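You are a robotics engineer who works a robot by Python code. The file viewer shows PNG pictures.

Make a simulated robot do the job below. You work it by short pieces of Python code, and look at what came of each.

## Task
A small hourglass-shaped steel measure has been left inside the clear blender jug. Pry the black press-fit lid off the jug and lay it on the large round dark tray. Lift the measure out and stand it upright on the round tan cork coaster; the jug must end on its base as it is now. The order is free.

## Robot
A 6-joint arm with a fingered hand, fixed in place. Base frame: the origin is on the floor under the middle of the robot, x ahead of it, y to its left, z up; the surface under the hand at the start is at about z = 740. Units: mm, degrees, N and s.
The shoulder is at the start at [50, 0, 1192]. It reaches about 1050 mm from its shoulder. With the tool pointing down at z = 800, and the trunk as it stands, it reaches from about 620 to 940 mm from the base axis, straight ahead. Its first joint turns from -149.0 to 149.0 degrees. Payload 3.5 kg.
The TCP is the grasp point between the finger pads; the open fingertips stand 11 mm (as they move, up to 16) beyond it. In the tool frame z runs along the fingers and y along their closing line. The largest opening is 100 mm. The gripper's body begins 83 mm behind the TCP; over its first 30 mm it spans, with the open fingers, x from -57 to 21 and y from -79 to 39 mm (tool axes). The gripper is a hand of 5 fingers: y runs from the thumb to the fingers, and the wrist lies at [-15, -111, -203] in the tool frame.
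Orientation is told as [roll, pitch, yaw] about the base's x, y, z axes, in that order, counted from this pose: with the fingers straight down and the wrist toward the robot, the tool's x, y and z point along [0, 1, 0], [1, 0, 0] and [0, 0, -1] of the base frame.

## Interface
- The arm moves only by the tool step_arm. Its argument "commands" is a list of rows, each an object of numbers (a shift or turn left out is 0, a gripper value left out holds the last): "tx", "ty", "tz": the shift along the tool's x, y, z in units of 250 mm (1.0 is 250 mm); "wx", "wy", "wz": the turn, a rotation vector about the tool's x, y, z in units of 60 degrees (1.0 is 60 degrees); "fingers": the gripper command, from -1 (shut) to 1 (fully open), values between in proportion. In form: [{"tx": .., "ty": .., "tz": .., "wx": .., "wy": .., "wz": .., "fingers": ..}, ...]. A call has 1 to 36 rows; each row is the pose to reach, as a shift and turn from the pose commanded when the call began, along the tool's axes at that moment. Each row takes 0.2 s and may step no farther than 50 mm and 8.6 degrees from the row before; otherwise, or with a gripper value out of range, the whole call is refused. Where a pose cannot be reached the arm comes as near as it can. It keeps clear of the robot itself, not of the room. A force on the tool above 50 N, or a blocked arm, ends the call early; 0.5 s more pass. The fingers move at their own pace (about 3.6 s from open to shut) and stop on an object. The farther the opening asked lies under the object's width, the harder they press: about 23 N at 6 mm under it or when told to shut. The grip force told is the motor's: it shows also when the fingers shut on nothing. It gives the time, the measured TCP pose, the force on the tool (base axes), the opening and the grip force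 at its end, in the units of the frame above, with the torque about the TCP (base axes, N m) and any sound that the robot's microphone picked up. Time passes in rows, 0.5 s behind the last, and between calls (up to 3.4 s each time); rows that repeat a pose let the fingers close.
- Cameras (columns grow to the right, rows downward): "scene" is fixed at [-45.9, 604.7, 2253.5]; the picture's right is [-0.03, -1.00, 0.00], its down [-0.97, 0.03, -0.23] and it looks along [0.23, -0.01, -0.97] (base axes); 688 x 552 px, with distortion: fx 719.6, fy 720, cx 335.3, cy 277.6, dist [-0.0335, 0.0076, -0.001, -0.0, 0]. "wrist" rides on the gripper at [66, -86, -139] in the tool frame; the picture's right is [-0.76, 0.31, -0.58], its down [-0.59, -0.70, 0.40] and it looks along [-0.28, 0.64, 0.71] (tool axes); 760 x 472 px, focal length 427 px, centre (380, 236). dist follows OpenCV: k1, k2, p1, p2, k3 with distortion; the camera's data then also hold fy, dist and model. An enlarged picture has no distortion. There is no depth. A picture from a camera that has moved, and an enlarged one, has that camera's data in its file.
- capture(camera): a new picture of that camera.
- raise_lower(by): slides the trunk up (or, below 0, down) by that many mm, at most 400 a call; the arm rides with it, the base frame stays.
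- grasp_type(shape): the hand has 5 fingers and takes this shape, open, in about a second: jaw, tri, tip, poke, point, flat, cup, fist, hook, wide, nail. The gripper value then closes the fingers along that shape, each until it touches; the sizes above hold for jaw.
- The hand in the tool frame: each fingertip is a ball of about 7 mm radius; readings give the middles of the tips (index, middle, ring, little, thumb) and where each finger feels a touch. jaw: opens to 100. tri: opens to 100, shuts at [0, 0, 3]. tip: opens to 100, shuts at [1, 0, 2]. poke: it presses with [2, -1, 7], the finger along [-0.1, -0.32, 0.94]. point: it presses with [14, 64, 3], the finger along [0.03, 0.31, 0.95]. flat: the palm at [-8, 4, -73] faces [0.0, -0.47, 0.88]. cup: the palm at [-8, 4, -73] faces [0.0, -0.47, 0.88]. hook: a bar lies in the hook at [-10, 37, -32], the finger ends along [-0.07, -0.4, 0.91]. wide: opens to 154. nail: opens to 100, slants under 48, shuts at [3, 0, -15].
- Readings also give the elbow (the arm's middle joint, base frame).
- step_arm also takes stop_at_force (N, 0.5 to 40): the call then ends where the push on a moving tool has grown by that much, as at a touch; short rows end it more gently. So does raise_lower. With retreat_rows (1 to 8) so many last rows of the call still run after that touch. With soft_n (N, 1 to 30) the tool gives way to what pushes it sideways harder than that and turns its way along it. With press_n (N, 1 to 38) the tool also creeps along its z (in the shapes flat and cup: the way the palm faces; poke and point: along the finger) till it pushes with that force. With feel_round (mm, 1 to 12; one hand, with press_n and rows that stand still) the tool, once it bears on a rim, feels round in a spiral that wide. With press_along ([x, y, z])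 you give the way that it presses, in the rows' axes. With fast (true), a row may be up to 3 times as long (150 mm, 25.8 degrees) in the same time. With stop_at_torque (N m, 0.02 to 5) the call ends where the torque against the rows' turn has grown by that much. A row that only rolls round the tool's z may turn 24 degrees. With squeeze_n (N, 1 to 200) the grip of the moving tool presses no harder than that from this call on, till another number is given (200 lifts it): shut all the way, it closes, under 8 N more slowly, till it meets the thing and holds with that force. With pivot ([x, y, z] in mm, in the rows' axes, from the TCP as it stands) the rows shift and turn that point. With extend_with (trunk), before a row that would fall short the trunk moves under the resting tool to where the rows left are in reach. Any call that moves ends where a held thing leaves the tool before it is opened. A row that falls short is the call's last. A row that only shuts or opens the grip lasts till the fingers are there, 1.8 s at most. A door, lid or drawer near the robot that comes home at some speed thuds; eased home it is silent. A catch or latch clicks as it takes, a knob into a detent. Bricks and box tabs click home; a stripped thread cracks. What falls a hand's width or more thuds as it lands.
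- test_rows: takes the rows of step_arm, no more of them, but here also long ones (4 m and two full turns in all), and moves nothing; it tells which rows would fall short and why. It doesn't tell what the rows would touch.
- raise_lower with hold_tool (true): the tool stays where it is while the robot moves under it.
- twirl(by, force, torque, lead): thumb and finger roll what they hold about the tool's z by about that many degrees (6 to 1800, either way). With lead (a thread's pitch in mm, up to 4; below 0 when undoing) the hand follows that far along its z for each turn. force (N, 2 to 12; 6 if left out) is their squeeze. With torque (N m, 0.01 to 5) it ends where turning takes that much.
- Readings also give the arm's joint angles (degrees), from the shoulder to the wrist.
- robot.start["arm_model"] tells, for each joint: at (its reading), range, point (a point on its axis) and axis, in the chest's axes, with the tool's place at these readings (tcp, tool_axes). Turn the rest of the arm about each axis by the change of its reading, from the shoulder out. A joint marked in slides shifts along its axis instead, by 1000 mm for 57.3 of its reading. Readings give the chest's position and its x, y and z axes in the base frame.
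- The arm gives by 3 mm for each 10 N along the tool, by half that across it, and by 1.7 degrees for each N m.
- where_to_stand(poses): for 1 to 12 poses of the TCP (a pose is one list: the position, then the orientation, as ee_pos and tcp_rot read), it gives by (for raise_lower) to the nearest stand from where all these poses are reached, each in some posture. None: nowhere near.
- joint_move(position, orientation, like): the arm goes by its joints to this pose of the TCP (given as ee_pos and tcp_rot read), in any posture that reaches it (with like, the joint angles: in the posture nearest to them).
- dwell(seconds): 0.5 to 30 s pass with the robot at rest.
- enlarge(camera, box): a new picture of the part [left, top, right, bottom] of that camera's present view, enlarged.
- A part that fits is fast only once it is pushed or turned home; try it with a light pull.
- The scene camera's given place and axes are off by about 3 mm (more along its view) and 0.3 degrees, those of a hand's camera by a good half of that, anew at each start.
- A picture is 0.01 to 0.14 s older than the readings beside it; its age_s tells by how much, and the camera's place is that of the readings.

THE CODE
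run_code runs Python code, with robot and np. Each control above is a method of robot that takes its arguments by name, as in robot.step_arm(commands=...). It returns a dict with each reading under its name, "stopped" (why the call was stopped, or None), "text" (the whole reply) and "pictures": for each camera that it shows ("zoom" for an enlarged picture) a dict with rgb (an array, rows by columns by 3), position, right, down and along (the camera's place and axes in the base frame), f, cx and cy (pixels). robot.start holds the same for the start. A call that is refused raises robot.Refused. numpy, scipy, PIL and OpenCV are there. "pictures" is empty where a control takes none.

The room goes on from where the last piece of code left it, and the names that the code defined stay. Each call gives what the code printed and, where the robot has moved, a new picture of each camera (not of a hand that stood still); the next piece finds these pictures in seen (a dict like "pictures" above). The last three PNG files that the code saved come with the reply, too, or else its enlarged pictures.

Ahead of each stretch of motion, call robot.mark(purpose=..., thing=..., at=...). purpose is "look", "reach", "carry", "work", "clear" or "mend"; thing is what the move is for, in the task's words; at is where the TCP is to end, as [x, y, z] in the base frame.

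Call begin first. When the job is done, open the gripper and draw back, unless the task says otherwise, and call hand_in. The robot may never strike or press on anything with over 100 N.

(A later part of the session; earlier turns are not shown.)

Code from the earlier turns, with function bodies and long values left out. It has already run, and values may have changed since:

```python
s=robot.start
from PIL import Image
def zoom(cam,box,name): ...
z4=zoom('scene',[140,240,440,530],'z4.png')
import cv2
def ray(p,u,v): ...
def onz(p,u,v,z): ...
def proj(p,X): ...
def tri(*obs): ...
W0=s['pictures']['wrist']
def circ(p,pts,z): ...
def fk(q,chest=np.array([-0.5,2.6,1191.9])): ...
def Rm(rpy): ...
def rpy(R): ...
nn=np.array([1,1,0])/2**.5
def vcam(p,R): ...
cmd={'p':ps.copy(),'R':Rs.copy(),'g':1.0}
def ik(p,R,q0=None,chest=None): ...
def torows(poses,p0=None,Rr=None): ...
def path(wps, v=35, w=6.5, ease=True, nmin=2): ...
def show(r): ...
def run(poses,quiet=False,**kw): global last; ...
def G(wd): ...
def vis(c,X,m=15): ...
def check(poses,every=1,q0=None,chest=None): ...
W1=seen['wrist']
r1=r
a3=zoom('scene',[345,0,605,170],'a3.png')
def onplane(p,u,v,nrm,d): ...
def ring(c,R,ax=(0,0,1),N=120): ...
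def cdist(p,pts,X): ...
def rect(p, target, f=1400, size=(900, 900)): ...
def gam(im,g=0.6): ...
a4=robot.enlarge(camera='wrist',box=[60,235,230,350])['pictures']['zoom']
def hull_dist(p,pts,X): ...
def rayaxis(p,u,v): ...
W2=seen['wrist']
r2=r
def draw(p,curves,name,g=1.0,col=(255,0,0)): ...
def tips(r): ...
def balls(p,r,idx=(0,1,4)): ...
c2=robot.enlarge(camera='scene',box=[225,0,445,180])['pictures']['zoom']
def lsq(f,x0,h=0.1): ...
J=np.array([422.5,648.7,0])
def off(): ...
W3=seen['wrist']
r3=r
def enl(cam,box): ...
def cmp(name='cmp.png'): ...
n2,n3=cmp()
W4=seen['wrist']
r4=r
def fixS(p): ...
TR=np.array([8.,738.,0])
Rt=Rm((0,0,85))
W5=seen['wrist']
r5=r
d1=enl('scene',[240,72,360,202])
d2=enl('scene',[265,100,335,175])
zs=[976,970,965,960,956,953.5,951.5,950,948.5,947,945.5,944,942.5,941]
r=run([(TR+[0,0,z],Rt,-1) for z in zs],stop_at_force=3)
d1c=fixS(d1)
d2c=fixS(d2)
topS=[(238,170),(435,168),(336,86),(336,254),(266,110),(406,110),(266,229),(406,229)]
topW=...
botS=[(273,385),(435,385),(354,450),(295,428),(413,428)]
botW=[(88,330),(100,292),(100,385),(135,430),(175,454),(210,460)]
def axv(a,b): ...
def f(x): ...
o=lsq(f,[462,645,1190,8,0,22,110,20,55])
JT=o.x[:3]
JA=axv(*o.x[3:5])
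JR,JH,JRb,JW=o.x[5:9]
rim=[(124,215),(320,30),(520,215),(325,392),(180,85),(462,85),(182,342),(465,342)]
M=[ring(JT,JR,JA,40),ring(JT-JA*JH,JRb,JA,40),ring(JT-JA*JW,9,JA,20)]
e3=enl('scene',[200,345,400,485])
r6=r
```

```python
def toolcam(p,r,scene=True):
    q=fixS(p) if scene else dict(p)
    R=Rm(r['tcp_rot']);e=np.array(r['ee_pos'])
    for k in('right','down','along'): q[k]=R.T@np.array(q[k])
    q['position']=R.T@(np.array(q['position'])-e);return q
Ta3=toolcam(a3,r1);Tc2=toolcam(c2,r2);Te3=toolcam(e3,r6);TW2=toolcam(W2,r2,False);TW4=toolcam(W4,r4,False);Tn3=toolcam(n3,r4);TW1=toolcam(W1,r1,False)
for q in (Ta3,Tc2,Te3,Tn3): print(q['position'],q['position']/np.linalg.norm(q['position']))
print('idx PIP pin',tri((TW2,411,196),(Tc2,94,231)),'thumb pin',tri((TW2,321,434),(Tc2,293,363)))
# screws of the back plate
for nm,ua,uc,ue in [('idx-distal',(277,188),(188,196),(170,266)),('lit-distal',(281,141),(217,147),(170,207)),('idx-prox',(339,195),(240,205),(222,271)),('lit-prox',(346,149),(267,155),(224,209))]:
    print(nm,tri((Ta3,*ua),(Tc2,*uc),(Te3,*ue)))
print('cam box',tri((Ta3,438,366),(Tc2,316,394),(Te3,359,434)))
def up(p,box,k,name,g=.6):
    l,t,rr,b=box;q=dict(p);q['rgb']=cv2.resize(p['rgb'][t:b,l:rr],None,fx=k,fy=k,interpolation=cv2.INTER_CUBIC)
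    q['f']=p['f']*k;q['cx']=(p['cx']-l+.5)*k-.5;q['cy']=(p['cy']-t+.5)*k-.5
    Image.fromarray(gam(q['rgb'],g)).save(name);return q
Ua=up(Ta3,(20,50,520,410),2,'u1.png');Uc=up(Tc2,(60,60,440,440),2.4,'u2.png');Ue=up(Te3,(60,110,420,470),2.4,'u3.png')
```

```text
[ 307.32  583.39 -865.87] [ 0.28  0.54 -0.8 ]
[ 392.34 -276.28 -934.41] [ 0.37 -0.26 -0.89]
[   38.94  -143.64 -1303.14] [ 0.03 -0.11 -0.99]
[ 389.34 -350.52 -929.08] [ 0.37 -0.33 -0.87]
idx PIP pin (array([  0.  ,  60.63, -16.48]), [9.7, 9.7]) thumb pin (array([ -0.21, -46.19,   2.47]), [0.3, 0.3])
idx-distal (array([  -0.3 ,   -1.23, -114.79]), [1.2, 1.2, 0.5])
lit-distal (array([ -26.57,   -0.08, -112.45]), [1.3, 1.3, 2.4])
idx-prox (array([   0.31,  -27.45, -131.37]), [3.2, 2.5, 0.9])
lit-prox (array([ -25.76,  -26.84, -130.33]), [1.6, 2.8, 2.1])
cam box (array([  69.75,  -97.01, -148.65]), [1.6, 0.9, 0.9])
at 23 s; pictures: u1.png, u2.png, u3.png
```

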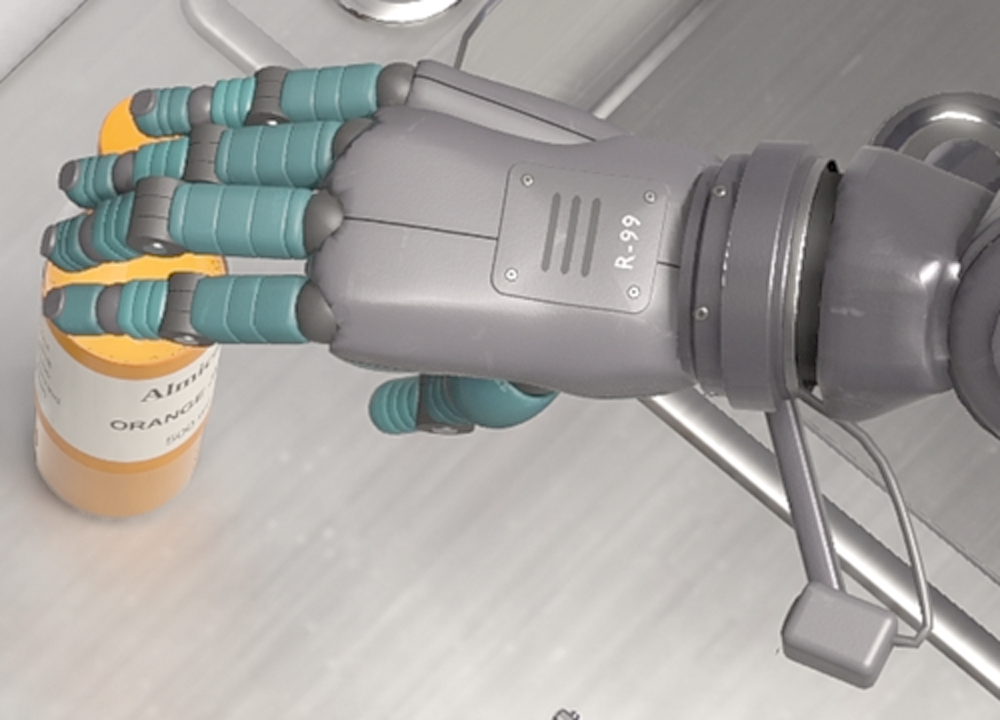

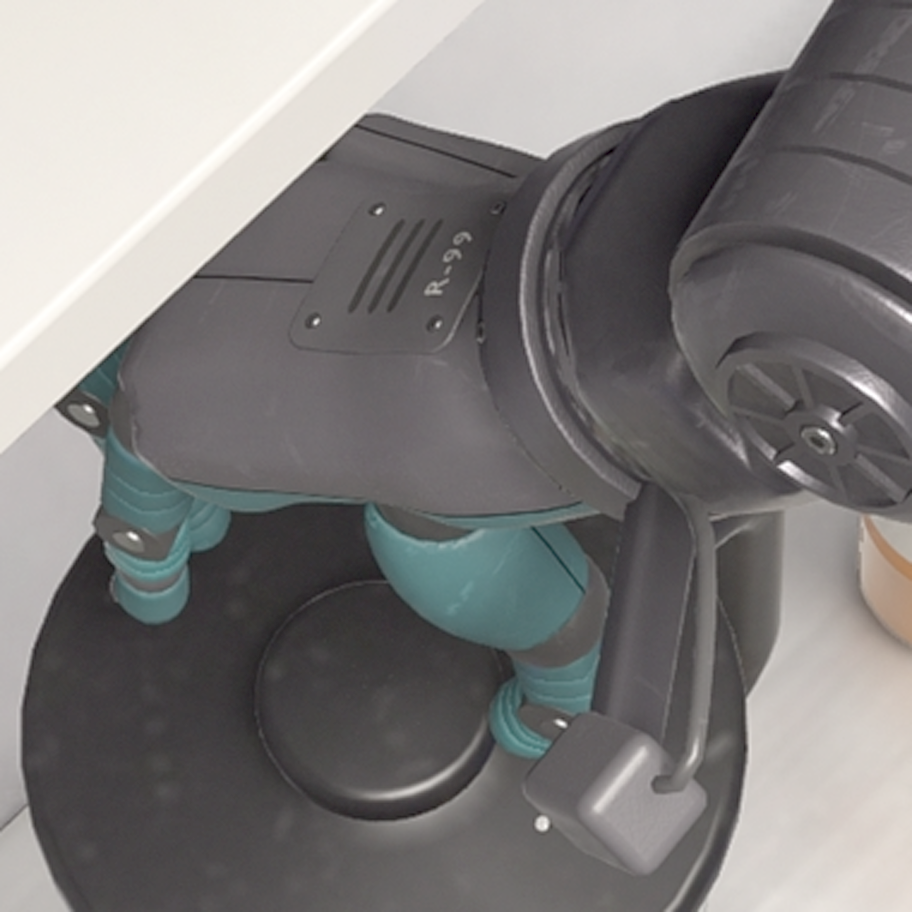

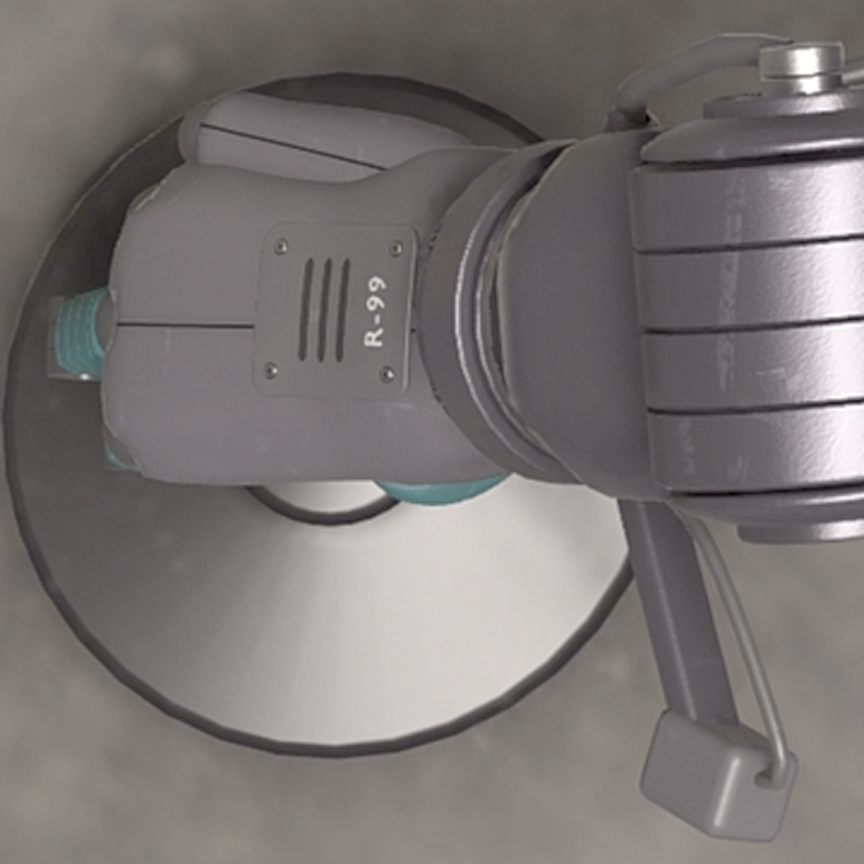

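```python
print('idx PIP pin 64',tri((TW2,411,196),(Uc,127,538)))
print('thumb IP pin 64',tri((TW2,321,434),(Uc,559,722)))
print('mid seam',tri((Ua,343,218),(Ue,117,324)))
print('lit seam',tri((Ua,414,73),(Ue,200,125)))
print('lit seam prox',tri((Ua,590,140),(Ue,385,168),(Uc,515,176)))
print('thumb MC seam end',tri((TW2,436,441),(Uc,586,592)))
X=np.array([1,0,0])
print('mid PIP pin 64',onplane(Uc,84,412,X,-2),'mid PIP 40',onplane(Ue,85,377,np.array([0,0,1]),-38),onplane(Ue,48,335,np.array([0,0,1]),-38))
print('idx PIP open',tri((TW1,421,186),(Ua,190,338)),'thumb open',tri((TW1,312,450),(Ua,452,430)))
print('idx PIP 40',tri((TW4,408,202),(Tn3,850-688,168)))
h1=toolcam(enl('wrist',[270,110,760,472]),r6,False);Image.fromarray(gam(h1['rgb'])).save('h1.png')
Un=up(Tn3,(80,0,600,400),2,'u4.png')
```

```text
idx PIP pin 64 (array([ 18.14,  34.9 , -35.36]), [0.8, 0.8])
thumb IP pin 64 (array([-11.06, -39.69,  25.87]), [0.3, 0.3])
mid seam (array([-10.01,  33.5 , -87.26]), [0.5, 0.5])
lit seam (array([-51.03,  20.17, -88.72]), [0.8, 0.8])
lit seam prox (array([ -42.45,  -20.36, -112.48]), [0.4, 0.6, 0.4])
thumb MC seam end (array([ -1.63, -51.95, -56.34]), [1.0, 1.0])
mid PIP pin 64 [ -2.    54.41 -35.9 ] mid PIP 40 [ -0.18  46.19 -38.  ] [ -8.39  54.77 -38.  ]
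idx PIP open (array([ 15.62,  41.08, -37.78]), [1.1, 1.1]) thumb open (array([ 11.02, -57.68, -25.84]), [1.6, 1.6])
idx PIP 40 (array([ 18.51,  32.24, -35.04]), [1.7, 1.7])
at 23 s; pictures: h1.png, u4.png
```

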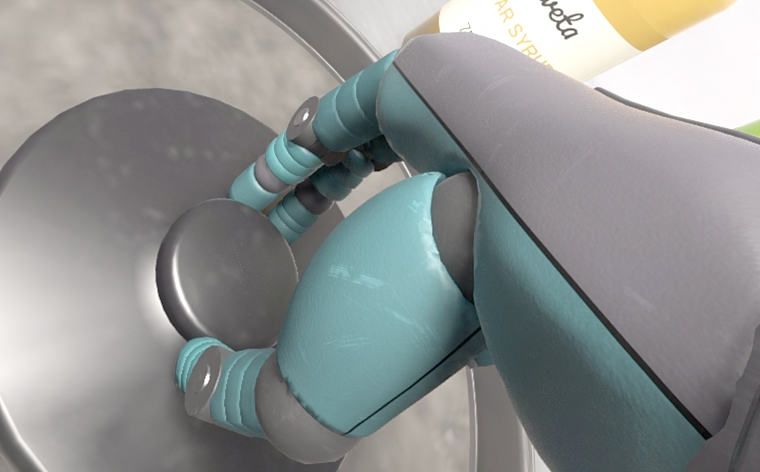

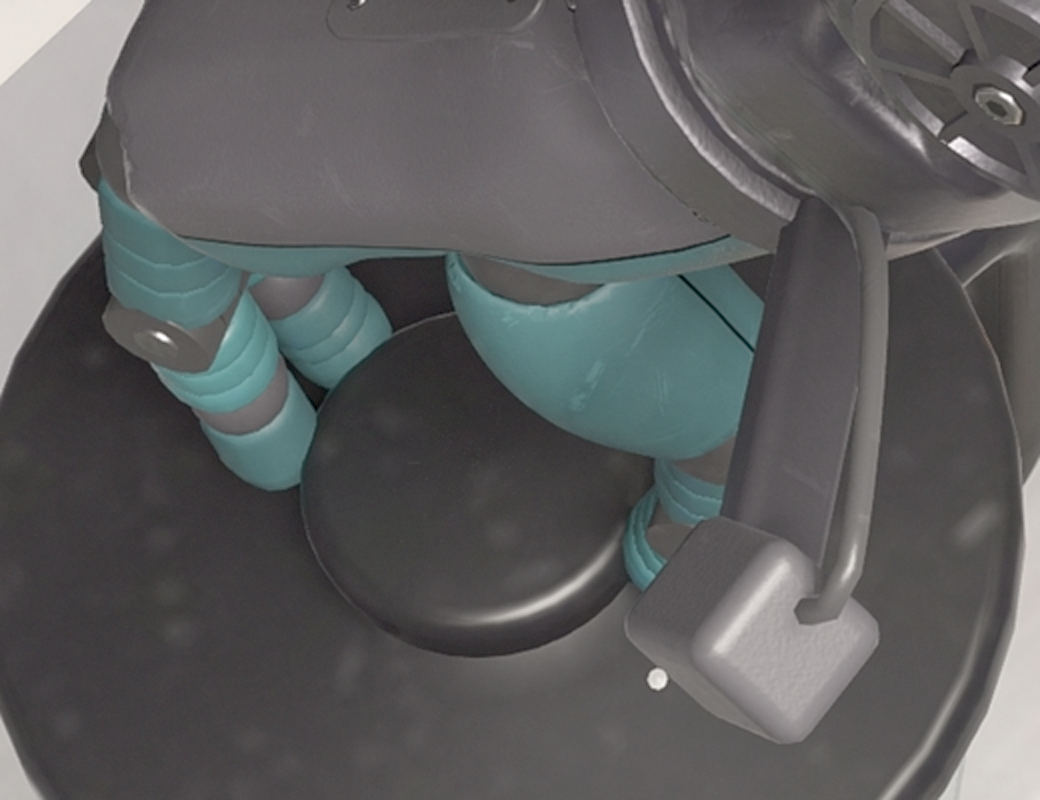

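```python
def cap(a,b,ra,rb=None,n=6):
    rb=ra if rb is None else rb
    return [np.r_[np.array(a)*(1-k)+np.array(b)*k,ra*(1-k)+rb*k] for k in np.linspace(0,1,n)]
hax=np.array([0,.6015,.7989]);hup=np.array([0,.7989,-.6015]);WR=np.array([-15,-111,-203.])
def hand(wd,shape='tri',ft=None):
    S=[];h=wd/2+7.5
    it=np.array([8 if shape=='tri' else 1,h,3.]) if ft is None else np.array(ft[0])
    th=np.array([0,-h,3.]) if ft is None else np.array(ft[4])
    ip=[9.5 if shape=='tri' else 7,27+it[1]*.2,-35]
    S+=cap([11,24,-76],ip,11,10)+cap(ip,it,9.5,7.5)
    if shape=='tri':
        mp=[-9,30+.62*it[1],-38];S+=cap([-9,27,-76],mp,11,10)+cap(mp,[-9,it[1],4],9.5,7.5)
    else:
        S+=cap([-9,27,-76],[-10,17,-33],11,10)+cap([-10,17,-33],[-11,-10,-30],9.5,9)+cap([-11,-10,-30],[-11,-17,-50],9,8)
    S+=cap([-29,22,-77],[-27,11,-35],11,10)+cap([-27,11,-35],[-24,-15,-35],9.5,9)+cap([-24,-15,-35],[-22.5,-19.5,-55],9,8)
    S+=cap([-47,16,-78],[-42,8,-37],11,10)+cap([-42,8,-37],[-35,-17,-42],9.5,9)+cap([-35,-17,-42],[-31,-17,-63],9,8)
    tm=[0,-43+.1*th[1],-50];ti=[1,-22+.66*th[1],-20]
    S+=cap([6,-27,-85],[4,-36,-66],17,19,4)+cap([4,-36,-66],tm,19,13,4)+cap(tm,ti,12,10.5)+cap(ti,th,10,8)
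    for x0,x1 in [(8,0),(-9,-15),(-28,-25)]:
        S+=cap([x0,19,-83],[x1,-30,-108],14,21)
    S+=cap([-47,14,-81],[-37,-25,-100],11.5,14)
    for sdist,rad in [(105,25),(92,27),(80,27)]:
        for a in np.linspace(0,2*np.pi,14,endpoint=False):
            S.append(np.r_[WR+hax*sdist+rad*(np.cos(a)*hup+np.sin(a)*np.array([1,0,0])),5])
    S+=cap(WR+hax*55,WR+hax*40,32,32,2)+cap(WR+[-12,0,0],WR+[12,0,0],42,42,3)
    S+=cap([15,-62,-137],[68,-90,-143],6,6,8)+[np.array([68,-90,-143,18.])]
    return np.array(S)
def drawhand(q,S,name=None,g=.6):
    im=gam(q['rgb'],g).copy();m=np.zeros(im.shape[:2],np.uint8)
    for sp in S:
        dv=sp[:3]-q['position']
        if dv@q['along']<sp[3]+15: continue
        uv=proj(q,ring(sp[:3],sp[3],dv,24));cv2.fillConvexPoly(m,np.clip(uv,-3000,3000).astype(np.int32),255)
    cs,_=cv2.findContours(m,cv2.RETR_LIST,cv2.CHAIN_APPROX_NONE);cv2.drawContours(im,cs,-1,(255,0,0),1)
    if name: Image.fromarray(im).save(name)
    return im
drawhand(h1,hand(40,ft=r6['fingertips']),'o1.png');drawhand(Uc,hand(64,ft=r2['fingertips']),'o2.png');drawhand(Ue,hand(40,ft=r6['fingertips']),'o3.png');
```

```text
at 23 s; pictures: o1.png, o2.png, o3.png
```

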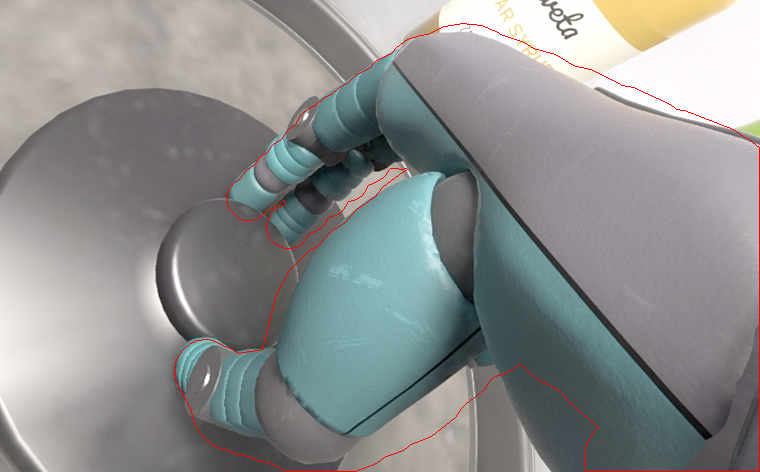

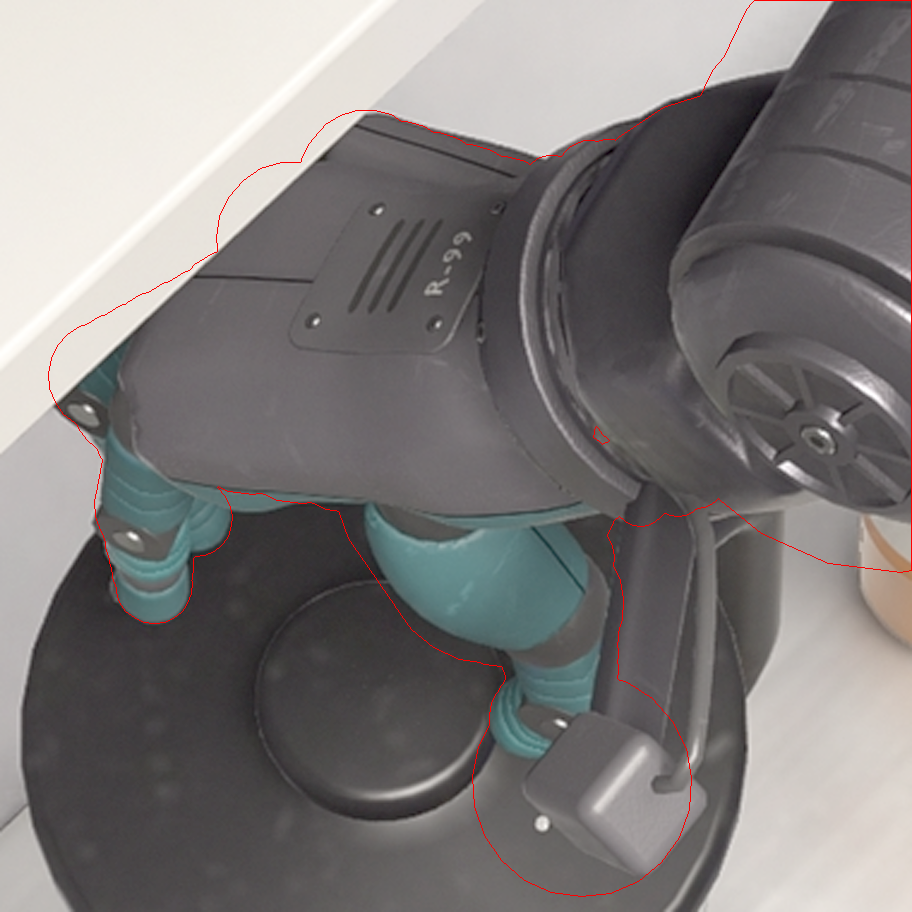

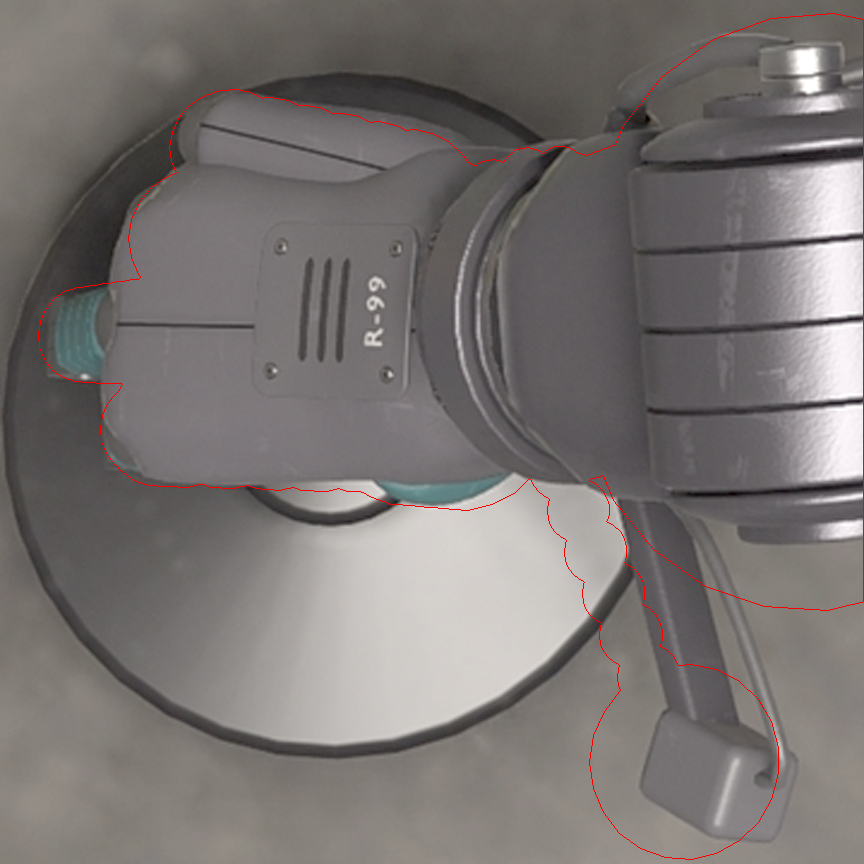

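```python
from scipy.optimize import minimize
_hand=hand
def hand(wd,shape='tri',ft=None):
    return np.r_[_hand(wd,shape,ft),[[0,-52,-102,21],[-28,-50,-104,19],[-14,-54,-104,22]]]
JC=np.array([423.,648.4]);ZR=1266
def jugclear(Pw,rad):
    rr=np.linalg.norm(Pw[:,:2]-JC,axis=1);z=Pw[:,2]
    a=np.array([67.8,ZR-1.5]);b=np.array([59.8,1110]);q=np.c_[rr,z]
    k=np.clip((q-a)@(b-a)/((b-a)@(b-a)),0,1);c=a+k[:,None]*(b-a)
    d=np.linalg.norm(q-c,axis=1);sg=np.where((k>0)&(rr>c[:,0]),-1,1)
    return sg*d-1.8-rad
def clr(S,p,R): return jugclear(p+S[:,:3]@R.T,S[:,3])
def shelf(S,p,R):
    Pw=p+S[:,:3]@R.T;a=714-Pw@nn;b=1590-Pw[:,2]
    return (np.where((a>0)&(b>0),np.hypot(a,b),np.maximum(a,b))-S[:,3]).min()
def pinchpose(e,depth=11):
    R=Rm(e);y=R[:,1];u=y-JA*(y@JA);u/=np.linalg.norm(u)
    c=JT-JA*depth-u*(JR-.8-depth*.236)
    nrm=u*np.cos(np.radians(13.3))+JA*np.sin(np.radians(13.3))
    return c-R@np.array([1,0,2]),R,np.degrees(np.arccos(nrm@y))
Hp=hand(20,'tip')
for ya in (-60,-45,-30,-15,0,15,30,45):
    def cost(x):
        p,R,mis=pinchpose((x[0],x[1],ya));return -clr(Hp,p,R).min()+.3*max(0,mis-4)
    o=min((minimize(cost,x0,method='Nelder-Mead') for x0 in ([5,-8],[-10,-5],[-20,-10])),key=lambda o:o.fun)
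    p,R,mis=pinchpose((*o.x,ya));c=clr(Hp,p,R)
    print('pinch',ya,o.x.round(1),round(c.min(),1),Hp[c.argmin()].round(),round(mis,1),p.round(1),ik(p,R,[-65,110,0,14,-30,-80,40]).round())
for shp in('tip','tri'):
  Ho=hand(52,shp)
  for ya in (-110,-95,-80,70,85,100):
    def cost(x):
        R=Rm((x[0],x[1],ya));return -clr(Ho,JT-JA*8-[2,0,0]-R@[0,0,3],R).min()
    o=min((minimize(cost,x0,method='Nelder-Mead') for x0 in ([25,-8],[-25,-5])),key=lambda o:o.fun);print('outer',shp,ya,o.x.round(1),round(-o.fun,1))
```

```text
pinch -60 [13.8  7.1] 5.9 [  7.  30. -35.  10.] 15.5 [ 449.8  660.3 1169.6] [ -67.  103.    0.   18.  -33. -110.  122.]
pinch -45 [10.5  2.5] 4.5 [  7.  30. -35.  10.] 9.2 [ 446.5  657.4 1170.2] [ -67.  103.    0.   17.  -37. -106.  107.]
pinch -30 [ 5.1 -1. ] 3.9 [ -14.  -54. -104.   22.] 4.3 [ 443.9  653.6 1170.8] [ -68.  103.    0.   16.  -39. -101.   91.]
pinch -15 [-0.9 -2.8] 4.0 [ -14.  -54. -104.   22.] 1.7 [ 442.3  649.2 1171.1] [-68. 104.   0.  15. -40. -97.  75.]
pinch 0 [-8.1 -3. ] 4.7 [  7.  30. -35.  10.] 1.4 [ 441.9  644.6 1171.3] [-68. 104.   0.  14. -40. -93.  59.]
pinch 15 [-18.1  -0.2] 5.3 [-42.   8. -37.  10.] 4.6 [ 442.7  640.1 1171.2] [-67. 104.   0.  15. -39. -91.  41.]
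pinch 30 [-27.1   5. ] 4.9 [   0.  -52. -102.   21.] 10.8 [ 444.6  636.2 1170.9] [-67. 104.   0.  14. -38. -89.  23.]
pinch 45 [-32.4   9.6] 4.3 [-42.   8. -37.  10.] 16.8 [ 447.3  632.8 1170.5] [-67. 104.   0.  14. -35. -85.   6.]
outer tip -110 [20.4 27.8] 1.7
outer tip -95 [21.1 10.4] 3.4
outer tip -80 [11.3 -1.2] -2.1
outer tip 70 [-37.3  15.2] -0.5
outer tip 85 [-40.   17.8] 4.5
outer tip 100 [-43.3  29.7] 2.2
outer tri -110 [26.4 22.9] 0.7
outer tri -95 [16.8  4. ] -2.6
outer tri -80 [16.1 -3.1] -6.7
outer tri 70 [-26.9  -4.4] -8.3
outer tri 85 [-30.8   3.6] -4.8
outer tri 100 [-35.5  15.1] -0.7
at 23 s; pictures: none, as the robot has not moved
```

```python
for uv in [(476,300),(490,355),(510,410),(535,445),(560,470)]:
    print(uv,[onplane(h1,*uv,X,x)[1:].round() for x in (20,10,0,-15,-30)])
print('thumb underside')
for uv in [(470,365),(420,402),(370,440),(320,463),(270,443),(200,423)]:
    print(uv,[onplane(h1,*uv,X,x)[1:].round() for x in (10,0,-10)])
print('seam');
for uv in [(395,68),(470,160),(600,320),(712,438)]:
    print(uv,[onplane(h1,*uv,X,x)[1:].round() for x in (22,18,14)])
drawhand(h1,hand(40,ft=r6['fingertips']),'o1.png');
```

```text
(476, 300) [array([ -48., -101.]), array([-40., -93.]), array([-31., -85.]), array([-19., -73.]), array([ -7., -60.])]
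(490, 355) [array([ -55., -104.]), array([-48., -96.]), array([-42., -88.]), array([-32., -77.]), array([-22., -65.])]
(510, 410) [array([ -61., -106.]), array([-56., -99.]), array([-50., -92.]), array([-42., -81.]), array([-34., -70.])]
(535, 445) [array([ -64., -109.]), array([ -60., -102.]), array([-55., -95.]), array([-48., -85.]), array([-41., -75.])]
(560, 470) [array([ -66., -111.]), array([ -62., -105.]), array([-58., -98.]), array([-52., -89.]), array([-46., -80.])]
thumb underside
(470, 365) [array([-49., -93.]), array([-43., -85.]), array([-36., -76.])]
(420, 402) [array([-53., -85.]), array([-48., -76.]), array([-42., -66.])]
(370, 440) [array([-58., -77.]), array([-53., -66.]), array([-48., -55.])]
(320, 463) [array([-61., -67.]), array([-57., -55.]), array([-52., -42.])]
(270, 443) [array([-57., -53.]), array([-52., -38.]), array([-47., -22.])]
(200, 423) [array([-52., -25.]), array([-46.,  -4.]), array([-40.,  16.])]
seam
(395, 68) [array([ 17., -77.]), array([ 26., -72.]), array([ 35., -66.])]
(470, 160) [array([ -26., -100.]), array([-20., -97.]), array([-15., -93.])]
(600, 320) [array([ -55., -116.]), array([ -52., -114.]), array([ -49., -112.])]
(712, 438) [array([ -65., -123.]), array([ -63., -121.]), array([ -62., -120.])]
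at 23 s; pictures: o1.png
```

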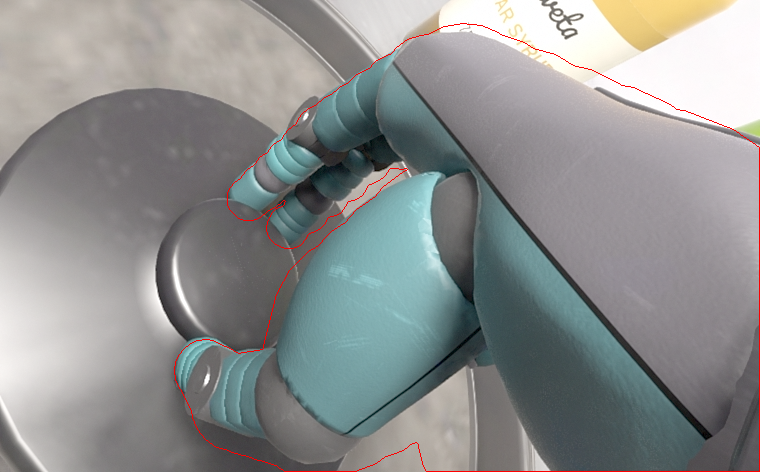

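```python
def hand(wd,shape='tri',ft=None):
    return np.r_[_hand(wd,shape,ft),[[-1,-42,-109,19],[-28,-42,-108,18],[-14,-45,-108,20]],[np.r_[WR+hax*97+29*(np.cos(a)*hup+np.sin(a)*np.array([1,0,0])),5] for a in np.linspace(0,2*np.pi,24,endpoint=False)]]
Hp=hand(20,'tip')
m=(Hp[:,2]+Hp[:,3]>-113);print((Hp[m,1]-Hp[m,3]).min())
for ya in (-30,-15,0,8,15,22,30):
    def cost(x):
        p,R,mis=pinchpose((x[0],x[1],ya));return -clr(Hp,p,R).min()+.3*max(0,mis-4)
    o=min((minimize(cost,x0,method='Nelder-Mead') for x0 in ([5,-8],[-10,-5],[-20,-10])),key=lambda o:o.fun)
    p,R,mis=pinchpose((*o.x,ya));c=clr(Hp,p,R)
    print('pinch',ya,o.x.round(1),round(c.min(),1),Hp[c.argsort()[:3],:3].round().tolist(),round(mis,1),p.round(1))
for e in [(-8,-3,0),(-14,-2,10)]:
  p,R,mis=pinchpose(e)
  for dz in range(0,201,20):
    pp=p+[0,0,dz]
    o=minimize(lambda x:-clr(Hp,pp+[x[0],x[1],0],R).min(),[-2,2],method='Nelder-Mead') if dz<90 else None
    print(dz,round(clr(Hp,pp,R).min(),1),(o.x.round(1),round(-o.fun,1)) if o else '',round(shelf(Hp,pp,R)),ik(pp,R,[-65,110,0,14,-30,-80,40]).round())
```

```text
-82.23230000000001
pinch -30 [ 5.4 -1.3] 4.2 [[7.0, 30.0, -35.0], [-23.0, -75.0, -109.0], [-15.0, -76.0, -108.0]] 4.0 [ 443.9  653.6 1170.8]
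pinch -15 [-0.9 -3.3] 4.3 [[-15.0, -76.0, -108.0], [7.0, 30.0, -35.0], [-47.0, 16.0, -78.0]] 1.3 [ 442.3  649.2 1171.1]
pinch 0 [-8.  -3.5] 5.1 [[-47.0, 16.0, -78.0], [-7.0, -75.0, -109.0], [7.0, 30.0, -35.0]] 0.9 [ 441.8  644.5 1171.3]
pinch 8 [-12.9  -2.6] 5.5 [[-42.0, 8.0, -37.0], [7.0, 30.0, -35.0], [-7.0, -75.0, -109.0]] 2.0 [ 442.1  642.1 1171.3]
pinch 15 [-18.2  -0.9] 5.7 [[-42.0, 8.0, -37.0], [7.0, 30.0, -35.0], [-0.0, -73.0, -110.0]] 3.9 [ 442.7  640.1 1171.2]
pinch 22 [-23.5   1.8] 6.0 [[6.0, -69.0, -113.0], [-42.0, 8.0, -37.0], [7.0, 30.0, -35.0]] 7.0 [ 443.4  638.2 1171.1]
pinch 30 [-27.6   4.7] 5.5 [[-42.0, 8.0, -37.0], [6.0, -69.0, -113.0], [11.0, 24.0, -76.0]] 10.5 [ 444.5  636.2 1170.9]
0 4.6 (array([-0.9,  0.5]), np.float64(5.6)) 180 [-68. 104.   0.  14. -40. -93.  59.]
20 5.8 (array([-8.9,  3.4]), np.float64(13.7)) 160 [-68. 105.   0.  15. -40. -94.  58.]
40 6.8 (array([-8.9,  3. ]), np.float64(14.8)) 141 [-68. 107.   0.  15. -40. -95.  57.]
60 7.9 (array([-10.1,   2.5]), np.float64(17.2)) 121 [-68. 108.   0.  15. -40. -96.  56.]
80 15.0 (array([-11.7,  -2.1]), np.float64(26.0)) 101 [-68. 110.   0.  16. -40. -97.  55.]
100 21.8  82 [-68. 111.   0.  16. -40. -98.  55.]
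120 30.4  62 [-68. 113.   0.  17. -40. -99.  54.]
140 45.1  42 [ -68.  114.    0.   17.  -40. -100.   53.]
160 62.4  23 [ -68.  115.    0.   18.  -41. -101.   52.]
180 80.9  3 [ -68.  117.    0.   18.  -41. -102.   51.]
200 99.8  -15 [ -68.  118.    0.   19.  -41. -103.   50.]
0 5.1 (array([-0.6,  0.5]), np.float64(5.9)) 179 [-68. 104.   0.  14. -39. -91.  48.]
20 6.2 (array([-9.1,  3. ]), np.float64(14.0)) 160 [-68. 105.   0.  15. -39. -92.  47.]
40 7.2 (array([-9.1,  3. ]), np.float64(15.0)) 140 [-68. 107.   0.  15. -39. -93.  46.]
60 8.6 (array([-9.9,  1.3]), np.float64(17.5)) 120 [-68. 108.   0.  15. -40. -94.  45.]
80 15.5 (array([-11. ,  -2.9]), np.float64(25.8)) 101 [-68. 110.   0.  16. -40. -95.  44.]
100 21.9  81 [-68. 111.   0.  16. -40. -96.  43.]
120 30.1  62 [-68. 113.   0.  16. -40. -97.  42.]
140 44.8  43 [-68. 114.   0.  17. -40. -98.  41.]
160 62.1  25 [-68. 115.   0.  17. -40. -99.  41.]
180 80.5  6 [ -68.  117.    0.   18.  -40. -100.   40.]
200 99.5  -11 [ -68.  118.    0.   18.  -40. -101.   39.]
at 23 s; pictures: none, as the robot has not moved
```

```python
p0=cmd['p'].copy();Rr=cmd['R'].copy()
robot.mark(purpose='clear',thing='black press-fit lid',at=(p0+[3,-5,60]).tolist())
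r=run([(p0,Rr,G(62)),(p0+[0,0,4],Rr,G(62)),(p0+[0,0,18],Rr,G(62)),(p0+[1,-2,42],Rr,G(80)),(p0+[3,-5,60],Rr,G(100))])
EG=(-11,-3,5);pG,RG,mis=pinchpose(EG);print(pG,mis,clr(Hp,pG,RG).min())
pE=pG+[-10,2,112]
robot.mark(purpose='reach',thing='steel measure',at=pE.tolist())
r=robot.grasp_type(shape='tip');last=r;show(r)
g=G(20)
poses=path([((60,700,1150),Rm((-2,-1,68)),g),((200,665,1270),Rm((-6,-2,40)),g),((350,650,1312),Rm((-10,-3,13)),g),(pE+[-14,0,20],Rm((-11,-3,6)),g),(pE,RG,g)],v=36)
check(poses,2)
print([(round(clr(hand(60,'tip'),p,R).min()),round(shelf(Hp,p,R))) for p,R,_ in poses])
r=run(poses)
```

```text
{'stopped': None, 'clock': 25.5, 'ee_pos': [11.5, 732.8, 1010.9], 'tcp_rot': [-0.3, -0.2, 85.1], 'ft_force': [-0.4, 0.7, -0.5], 'wrist_torque': [-0.01, -0.02, 0.02], 'gripper_width': 93.8, 'grip_force': 0.0, 'shape': 'tri', 'fingertips': [[8.9, 52.5, 1.0], [-9.1, 53.1, 4.0], [-23.2, -15.8, -41.3], [-33.0, -15.9, -49.3], [-0.2, -53.6, 3.5]], 'joint angles': [-93.0, 92.1, 0.0, 8.0, -6.0, -55.2, 9.7], "joints allow a turn about the tool's z of": [10.0, -130.0], 'trunk travel left (down, up)': [-687.0, 23.0], 'chest position': [-1.3, 1.8, 1192.6]}
[ 441.99  643.   1171.3 ] 1.4415513569632386 5.263294092554375
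{'stopped': None, 'clock': 26.4, 'ee_pos': [11.6, 732.7, 1010.8], 'tcp_rot': [-0.3, -0.2, 85.1], 'ft_force': [0.9, -0.1, -0.3], 'wrist_torque': [-0.01, 0.03, 0.02], 'gripper_width': 99.7, 'grip_force': 0.1, 'shape': 'tip', 'fingertips': [[0.9, 55.6, -0.5], [-9.3, -10.1, -28.7], [-23.2, -15.8, -41.3], [-33.0, -15.9, -49.3], [0.1, -58.4, 2.9]], 'joint angles': [-93.0, 92.1, 0.0, 8.0, -6.0, -55.2, 9.7], 'trunk travel left (down, up)': [-687.0, 23.0], 'chest position': [-1.3, 1.8, 1192.6]}
0 [  13.  732. 1023.] [-0. -0. 84.] [-93.1  93.    0.    8.1  -7.  -56.5  11. ]
2 [  28.  718. 1081.] [-1. -1. 78.] [-93.2  98.5   0.    7.5 -11.4 -62.6  17.2]
4 [  55.  702. 1141.] [-2. -1. 70.] [-92.6 104.1   0.    7.5 -16.4 -69.8  23.4]
6 [  93.  688. 1193.] [-3. -1. 60.] [-91.  108.9   0.    7.9 -21.3 -76.8  28.7]
8 [ 147.  675. 1239.] [-5. -2. 50.] [-87.9 112.8   0.    8.9 -26.  -83.5  32.7]
10 [ 206.  664. 1273.] [-6. -2. 39.] [-84.3 115.    0.   10.3 -30.6 -88.9  36.7]
12 [ 270.  657. 1297.] [-8. -3. 26.] [-80.2 115.8   0.   12.2 -35.6 -94.4  41.6]
14 [ 338.  651. 1312.] [-10.  -3.  15.] [-75.4 115.5   0.   14.4 -39.4 -98.6  45.6]
16 [ 408.  645. 1306.] [-11.  -3.   7.] [-70.2 114.    0.   16.1 -40.7 -99.6  47.7]
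18 [ 432.  645. 1283.] [-11.  -3.   5.] [-68.5 112.    0.   16.2 -40.5 -98.2  49. ]
[(-444, 404), (-442, 387), (-437, 366), (-356, 345), (-343, 327), (-328, 310), (-305, 290), (-279, 270), (-249, 248), (-167, 226), (116, 203), (84, 178), (54, 148), (36, 118), (40, 91), (36, 70), (30, 58), (31, 62), (18, 73)]
{'stopped': None, 'clock': 30.6, 'ee_pos': [432.4, 641.8, 1282.5], 'tcp_rot': [-10.8, -2.9, 5.1], 'ft_force': [-0.9, -0.2, -0.1], 'wrist_torque': [0.03, -0.03, 0.04], 'gripper_width': 20.7, 'grip_force': 0.1, 'shape': 'tip', 'fingertips': [[0.4, 18.5, 3.8], [-9.3, -11.1, -33.2], [-23.6, -17.4, -40.6], [-33.0, -15.9, -49.3], [-0.2, -18.0, 2.6]], 'joint angles': [-68.2, 112.3, 0.0, 16.0, -40.1, -98.1, 48.8], "joints allow a turn about the tool's z of": [30.0, -100.0], 'trunk travel left (down, up)': [-687.0, 23.0], 'chest position': [-1.7, 2.8, 1192.7]}
at 31 s; pictures: scene, wrist
```

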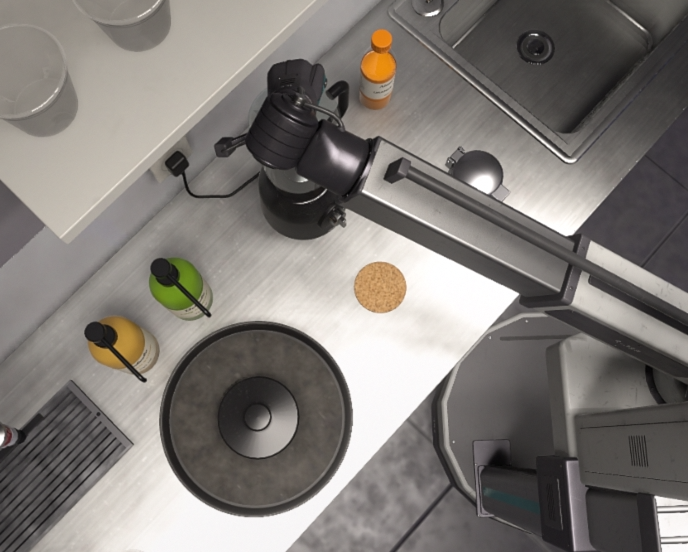

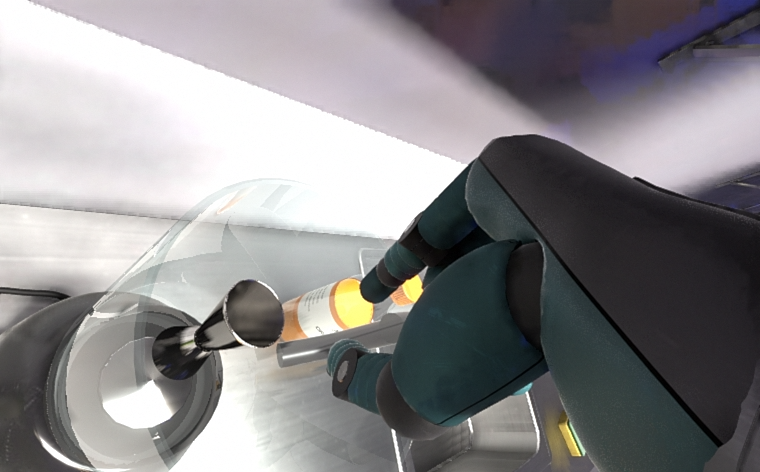

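```python
r7=r
f1=enl('wrist',[130,255,330,400]);f2=enl('wrist',[60,150,460,472])
M=[ring(JT,JR,JA,40),ring(JT-JA*JH,JRb,JA,40),ring(JT-JA*JW,9,JA,20)]
Image.fromarray(gam(f1['rgb'],.7)).save('f0.png')
draw(f1,M,'f1.png',.7);draw(f2,M+[ring([*JC,ZR],69.7),ring([*JC,ZR],66.3),ring([*JC,1086],29)]+balls(f2,r,(0,4)),'f2.png',1.6)
```

```text
at 31 s; pictures: f0.png, f1.png, f2.png
```

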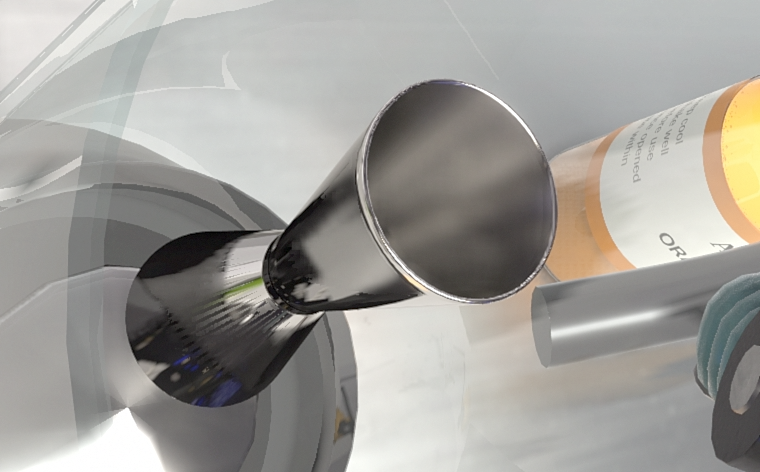

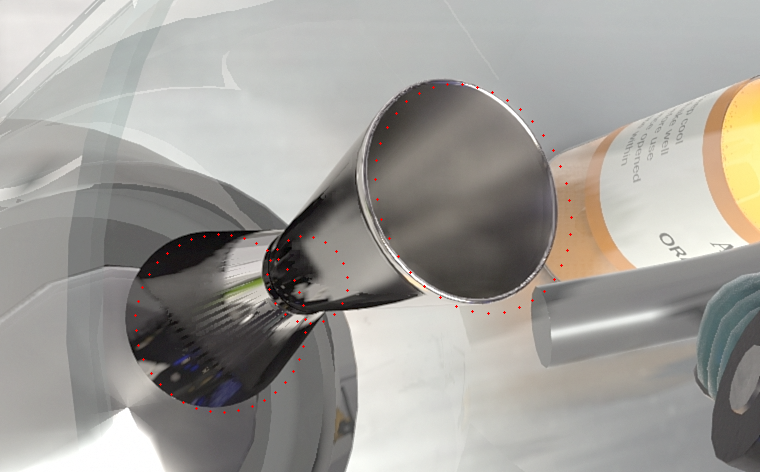

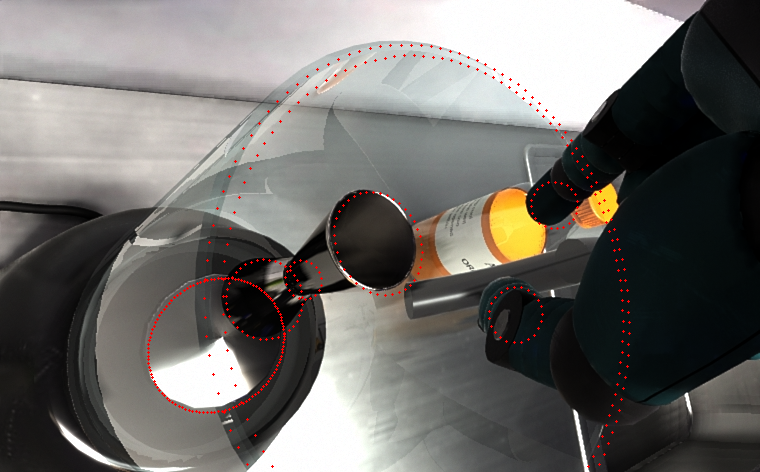

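```python
for W,rr_ in [(W0,s),(W1,r1),(W2,r2),(W3,r3),(W4,r4),(W5,r5),(f1,r7)]:
    q=toolcam(W,rr_,False);print(q['position'],np.round(q['along']*57.3,2),np.round(q['right']*57.3,2), fk(rr_['joint angles'],np.array(rr_['chest position']))[0]-rr_['ee_pos'])
topF=[(440,79),(400,93),(370,135),(362,185),(378,240),(415,283),(475,304),(525,287),(552,245),(557,200),(540,143),(495,96)]
for z in (1173,1177,1181):
    o=lsq(lambda x:cdist(f1,topF,ring([x[0],x[1],z],x[2],JA)),[462,645,22]);print(z,o.x,np.std(o.fun))
rimF=[(395,40),(330,52),(280,85),(450,48),(500,70),(198,270),(200,330),(215,400),(240,458)]
for z in (1262,1266,1270): print(z,circ(f2,rimF,z))
print(tri((f1,126,408),(a4,75,261),(d1c,345,393)),onz(f1,126,408,1091))
print(cmd['p'],last['ee_pos'])
```

```text
[  66.3   -84.25 -140.95] [-16.29  36.73  40.85] [-43.38  17.56 -33.08] [1.76 0.38 1.72]
[  64.89  -84.64 -139.77] [-16.32  36.66  40.9 ] [-43.37  17.58 -33.06] [ 0.72 -2.34 -0.11]
[  65.83  -85.62 -139.79] [-16.28  36.74  40.85] [-43.37  17.56 -33.08] [ 1.09 -2.65  0.37]
[  64.74  -86.39 -139.19] [-16.28  36.85  40.75] [-43.32  17.54 -33.15] [ 0.86 -1.48  0.76]
[  66.51  -84.12 -139.11] [-16.21  36.7   40.92] [-43.4   17.62 -33.  ] [ 0.01 -1.7   0.26]
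[  66.8   -85.72 -140.87] [-16.21  36.72  40.89] [-43.41  17.59 -33.01] [ 0.72 -0.94  3.76]
[  67.52  -85.02 -140.1 ] [-16.31  36.68  40.88] [-43.38  17.56 -33.07] [-0.04 -0.09  2.45]
1173 [463.39 646.55  21.91] 1.0544665530892503
1177 [461.13 647.93  21.53] 1.0544667825488891
1181 [458.87 649.31  21.15] 1.0544673945440572
1262 [425.75 648.76  71.3    0.23]
1266 [423.12 650.95  69.28   0.23]
1270 [420.5  653.14  67.26   0.22]
(array([ 423.17,  649.64, 1093.47]), [1.6, 0.5, 1.9]) [ 423.36  650.65 1091.  ]
[ 431.99  645.   1283.3 ] [432.4, 641.8, 1282.5]
at 31 s; pictures: none, as the robot has not moved
```

```python
JC=np.array([423.1,649.5]);JT=np.array([462,646.3,1176.5])
CP=np.array([66.1,-85.1,-140.])
def true_tcp(W,r): return np.array(W['position'])-Rm(r['tcp_rot'])@CP
pG,RG,mis=pinchpose(EG);print(pG)
robot.mark(purpose='reach',thing='steel measure',at=pG.tolist())
dd=np.array([0,1.,0.5])
poses=path([(pG+[-9,2,65]+dd,RG,g),(pG+[-3,1,26]+dd,RG,g)],v=5,ease=False)
print([round(clr(Hp,p-dd,R).min()) for p,R,_ in poses])
r=run(poses,stop_at_force=3.5);r8=r
f3=enl('wrist',[200,230,440,430])
M=[ring(JT,JR,JA,40),ring(JT-JA*JH,JRb,JA,40)]
draw(f3,M+balls(f3,r,(0,4)),'f3.png',.6);print(true_tcp(f3,r),cmd['p'])
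```

```text
[ 442.    644.1  1170.64]
[33, 32, 30, 29, 27, 25, 23, 20, 18, 17, 16, 15, 14, 13, 12, 12, 11, 9]
{'stopped': None, 'clock': 34.6, 'ee_pos': [439.3, 642.7, 1194.9], 'tcp_rot': [-10.9, -2.9, 5.0], 'ft_force': [0.5, 0.3, 0.9], 'wrist_torque': [0.01, 0.03, 0.02], 'gripper_width': 20.7, 'grip_force': 0.0, 'shape': 'tip', 'fingertips': [[0.4, 18.5, 3.8], [-9.3, -11.1, -33.2], [-23.6, -17.4, -40.6], [-33.0, -15.9, -49.3], [-0.2, -18.0, 2.6]], 'joint angles': [-67.7, 105.9, 0.0, 14.6, -39.6, -93.0, 52.5], "joints allow a turn about the tool's z of": [40.0, -110.0], 'trunk travel left (down, up)': [-687.0, 23.0], 'chest position': [-1.7, 2.7, 1192.7]}
[ 439.33  644.03 1195.59] [ 439.    646.1  1197.14]
at 35 s; pictures: scene, wrist, f3.png
```

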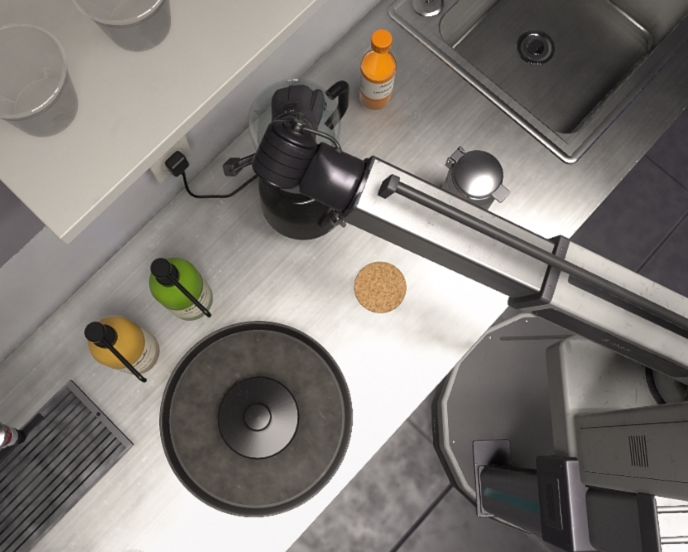

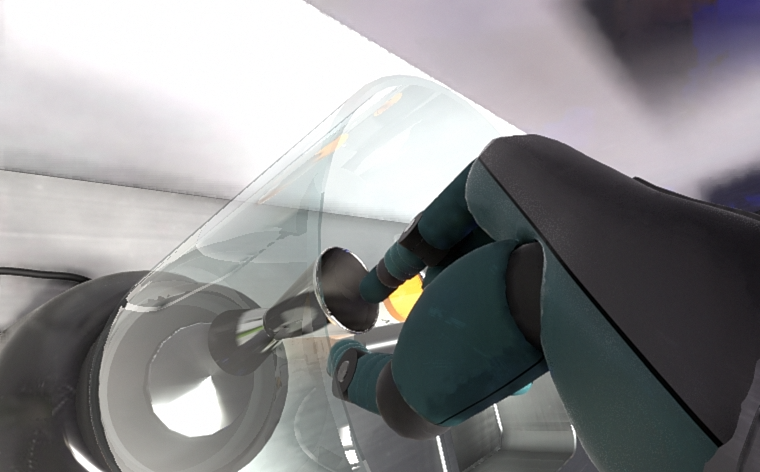

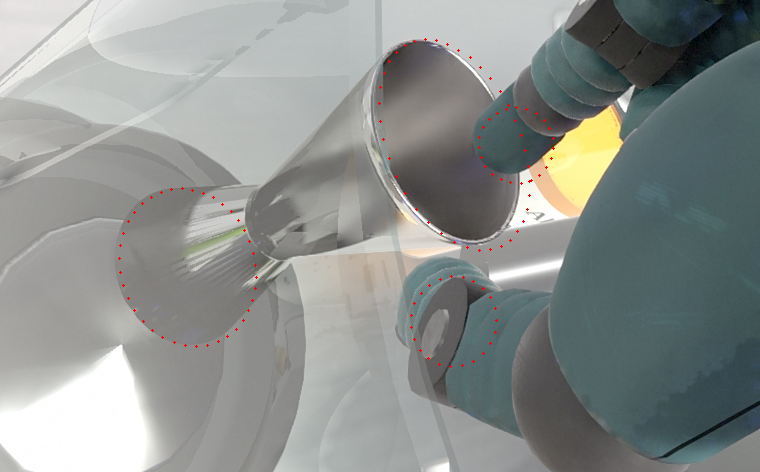

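```python
topG=[(418,39),(390,50),(372,85),(374,135),(392,185),(425,225),(475,244),(505,230),(519,195),(490,92),(455,55)]
o=lsq(lambda x:np.r_[cdist(f1,topF,ring(x[:3],x[3],axv(x[4],x[5])))*.2,cdist(f3,topG,ring(x[:3],x[3],axv(x[4],x[5])))*.22,cdist(a4,topW,ring(x[:3],x[3],axv(x[4],x[5])))*.1],[462,646,1176,22,9,0]);print(o.x,np.std(o.fun))
dd=np.array([-0.3,2.2,1.0])
poses=path([(pG+[-1,0.3,12]+dd,RG,g),(pG+dd,RG,g)],v=3,ease=False)
r=run(poses,stop_at_force=3);r9=r
f4=enl('wrist',[220,200,460,420])
draw(f4,M+balls(f4,r,(0,4)),'f4.png',.6);print(true_tcp(f4,r),cmd['p'])
f5=enl('scene',[235,68,360,172]);Image.fromarray(gam(f5['rgb'])).save('f5.png')
```

```text
[ 462.02  647.48 1175.21   21.59    8.41   -0.6 ] 0.33117790270469033
{'stopped': None, 'clock': 36.8, 'ee_pos': [442.7, 645.4, 1170.2], 'tcp_rot': [-10.9, -2.9, 5.0], 'ft_force': [-0.6, 0.0, -1.2], 'wrist_torque': [-0.03, 0.02, -0.02], 'gripper_width': 20.7, 'grip_force': 0.1, 'shape': 'tip', 'fingertips': [[0.4, 18.5, 3.8], [-9.3, -11.1, -33.2], [-23.6, -17.4, -40.6], [-33.0, -15.9, -49.3], [-0.2, -18.0, 2.6]], 'joint angles': [-67.5, 104.0, 0.0, 14.4, -39.5, -91.4, 53.7], "joints allow a turn about the tool's z of": [40.0, -110.0], 'trunk travel left (down, up)': [-687.0, 23.0], 'chest position': [-1.7, 2.7, 1192.7]}
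[ 441.83  645.03 1170.29] [ 441.7   646.3  1171.64]
at 37 s; pictures: scene, wrist, f4.png, f5.png
```

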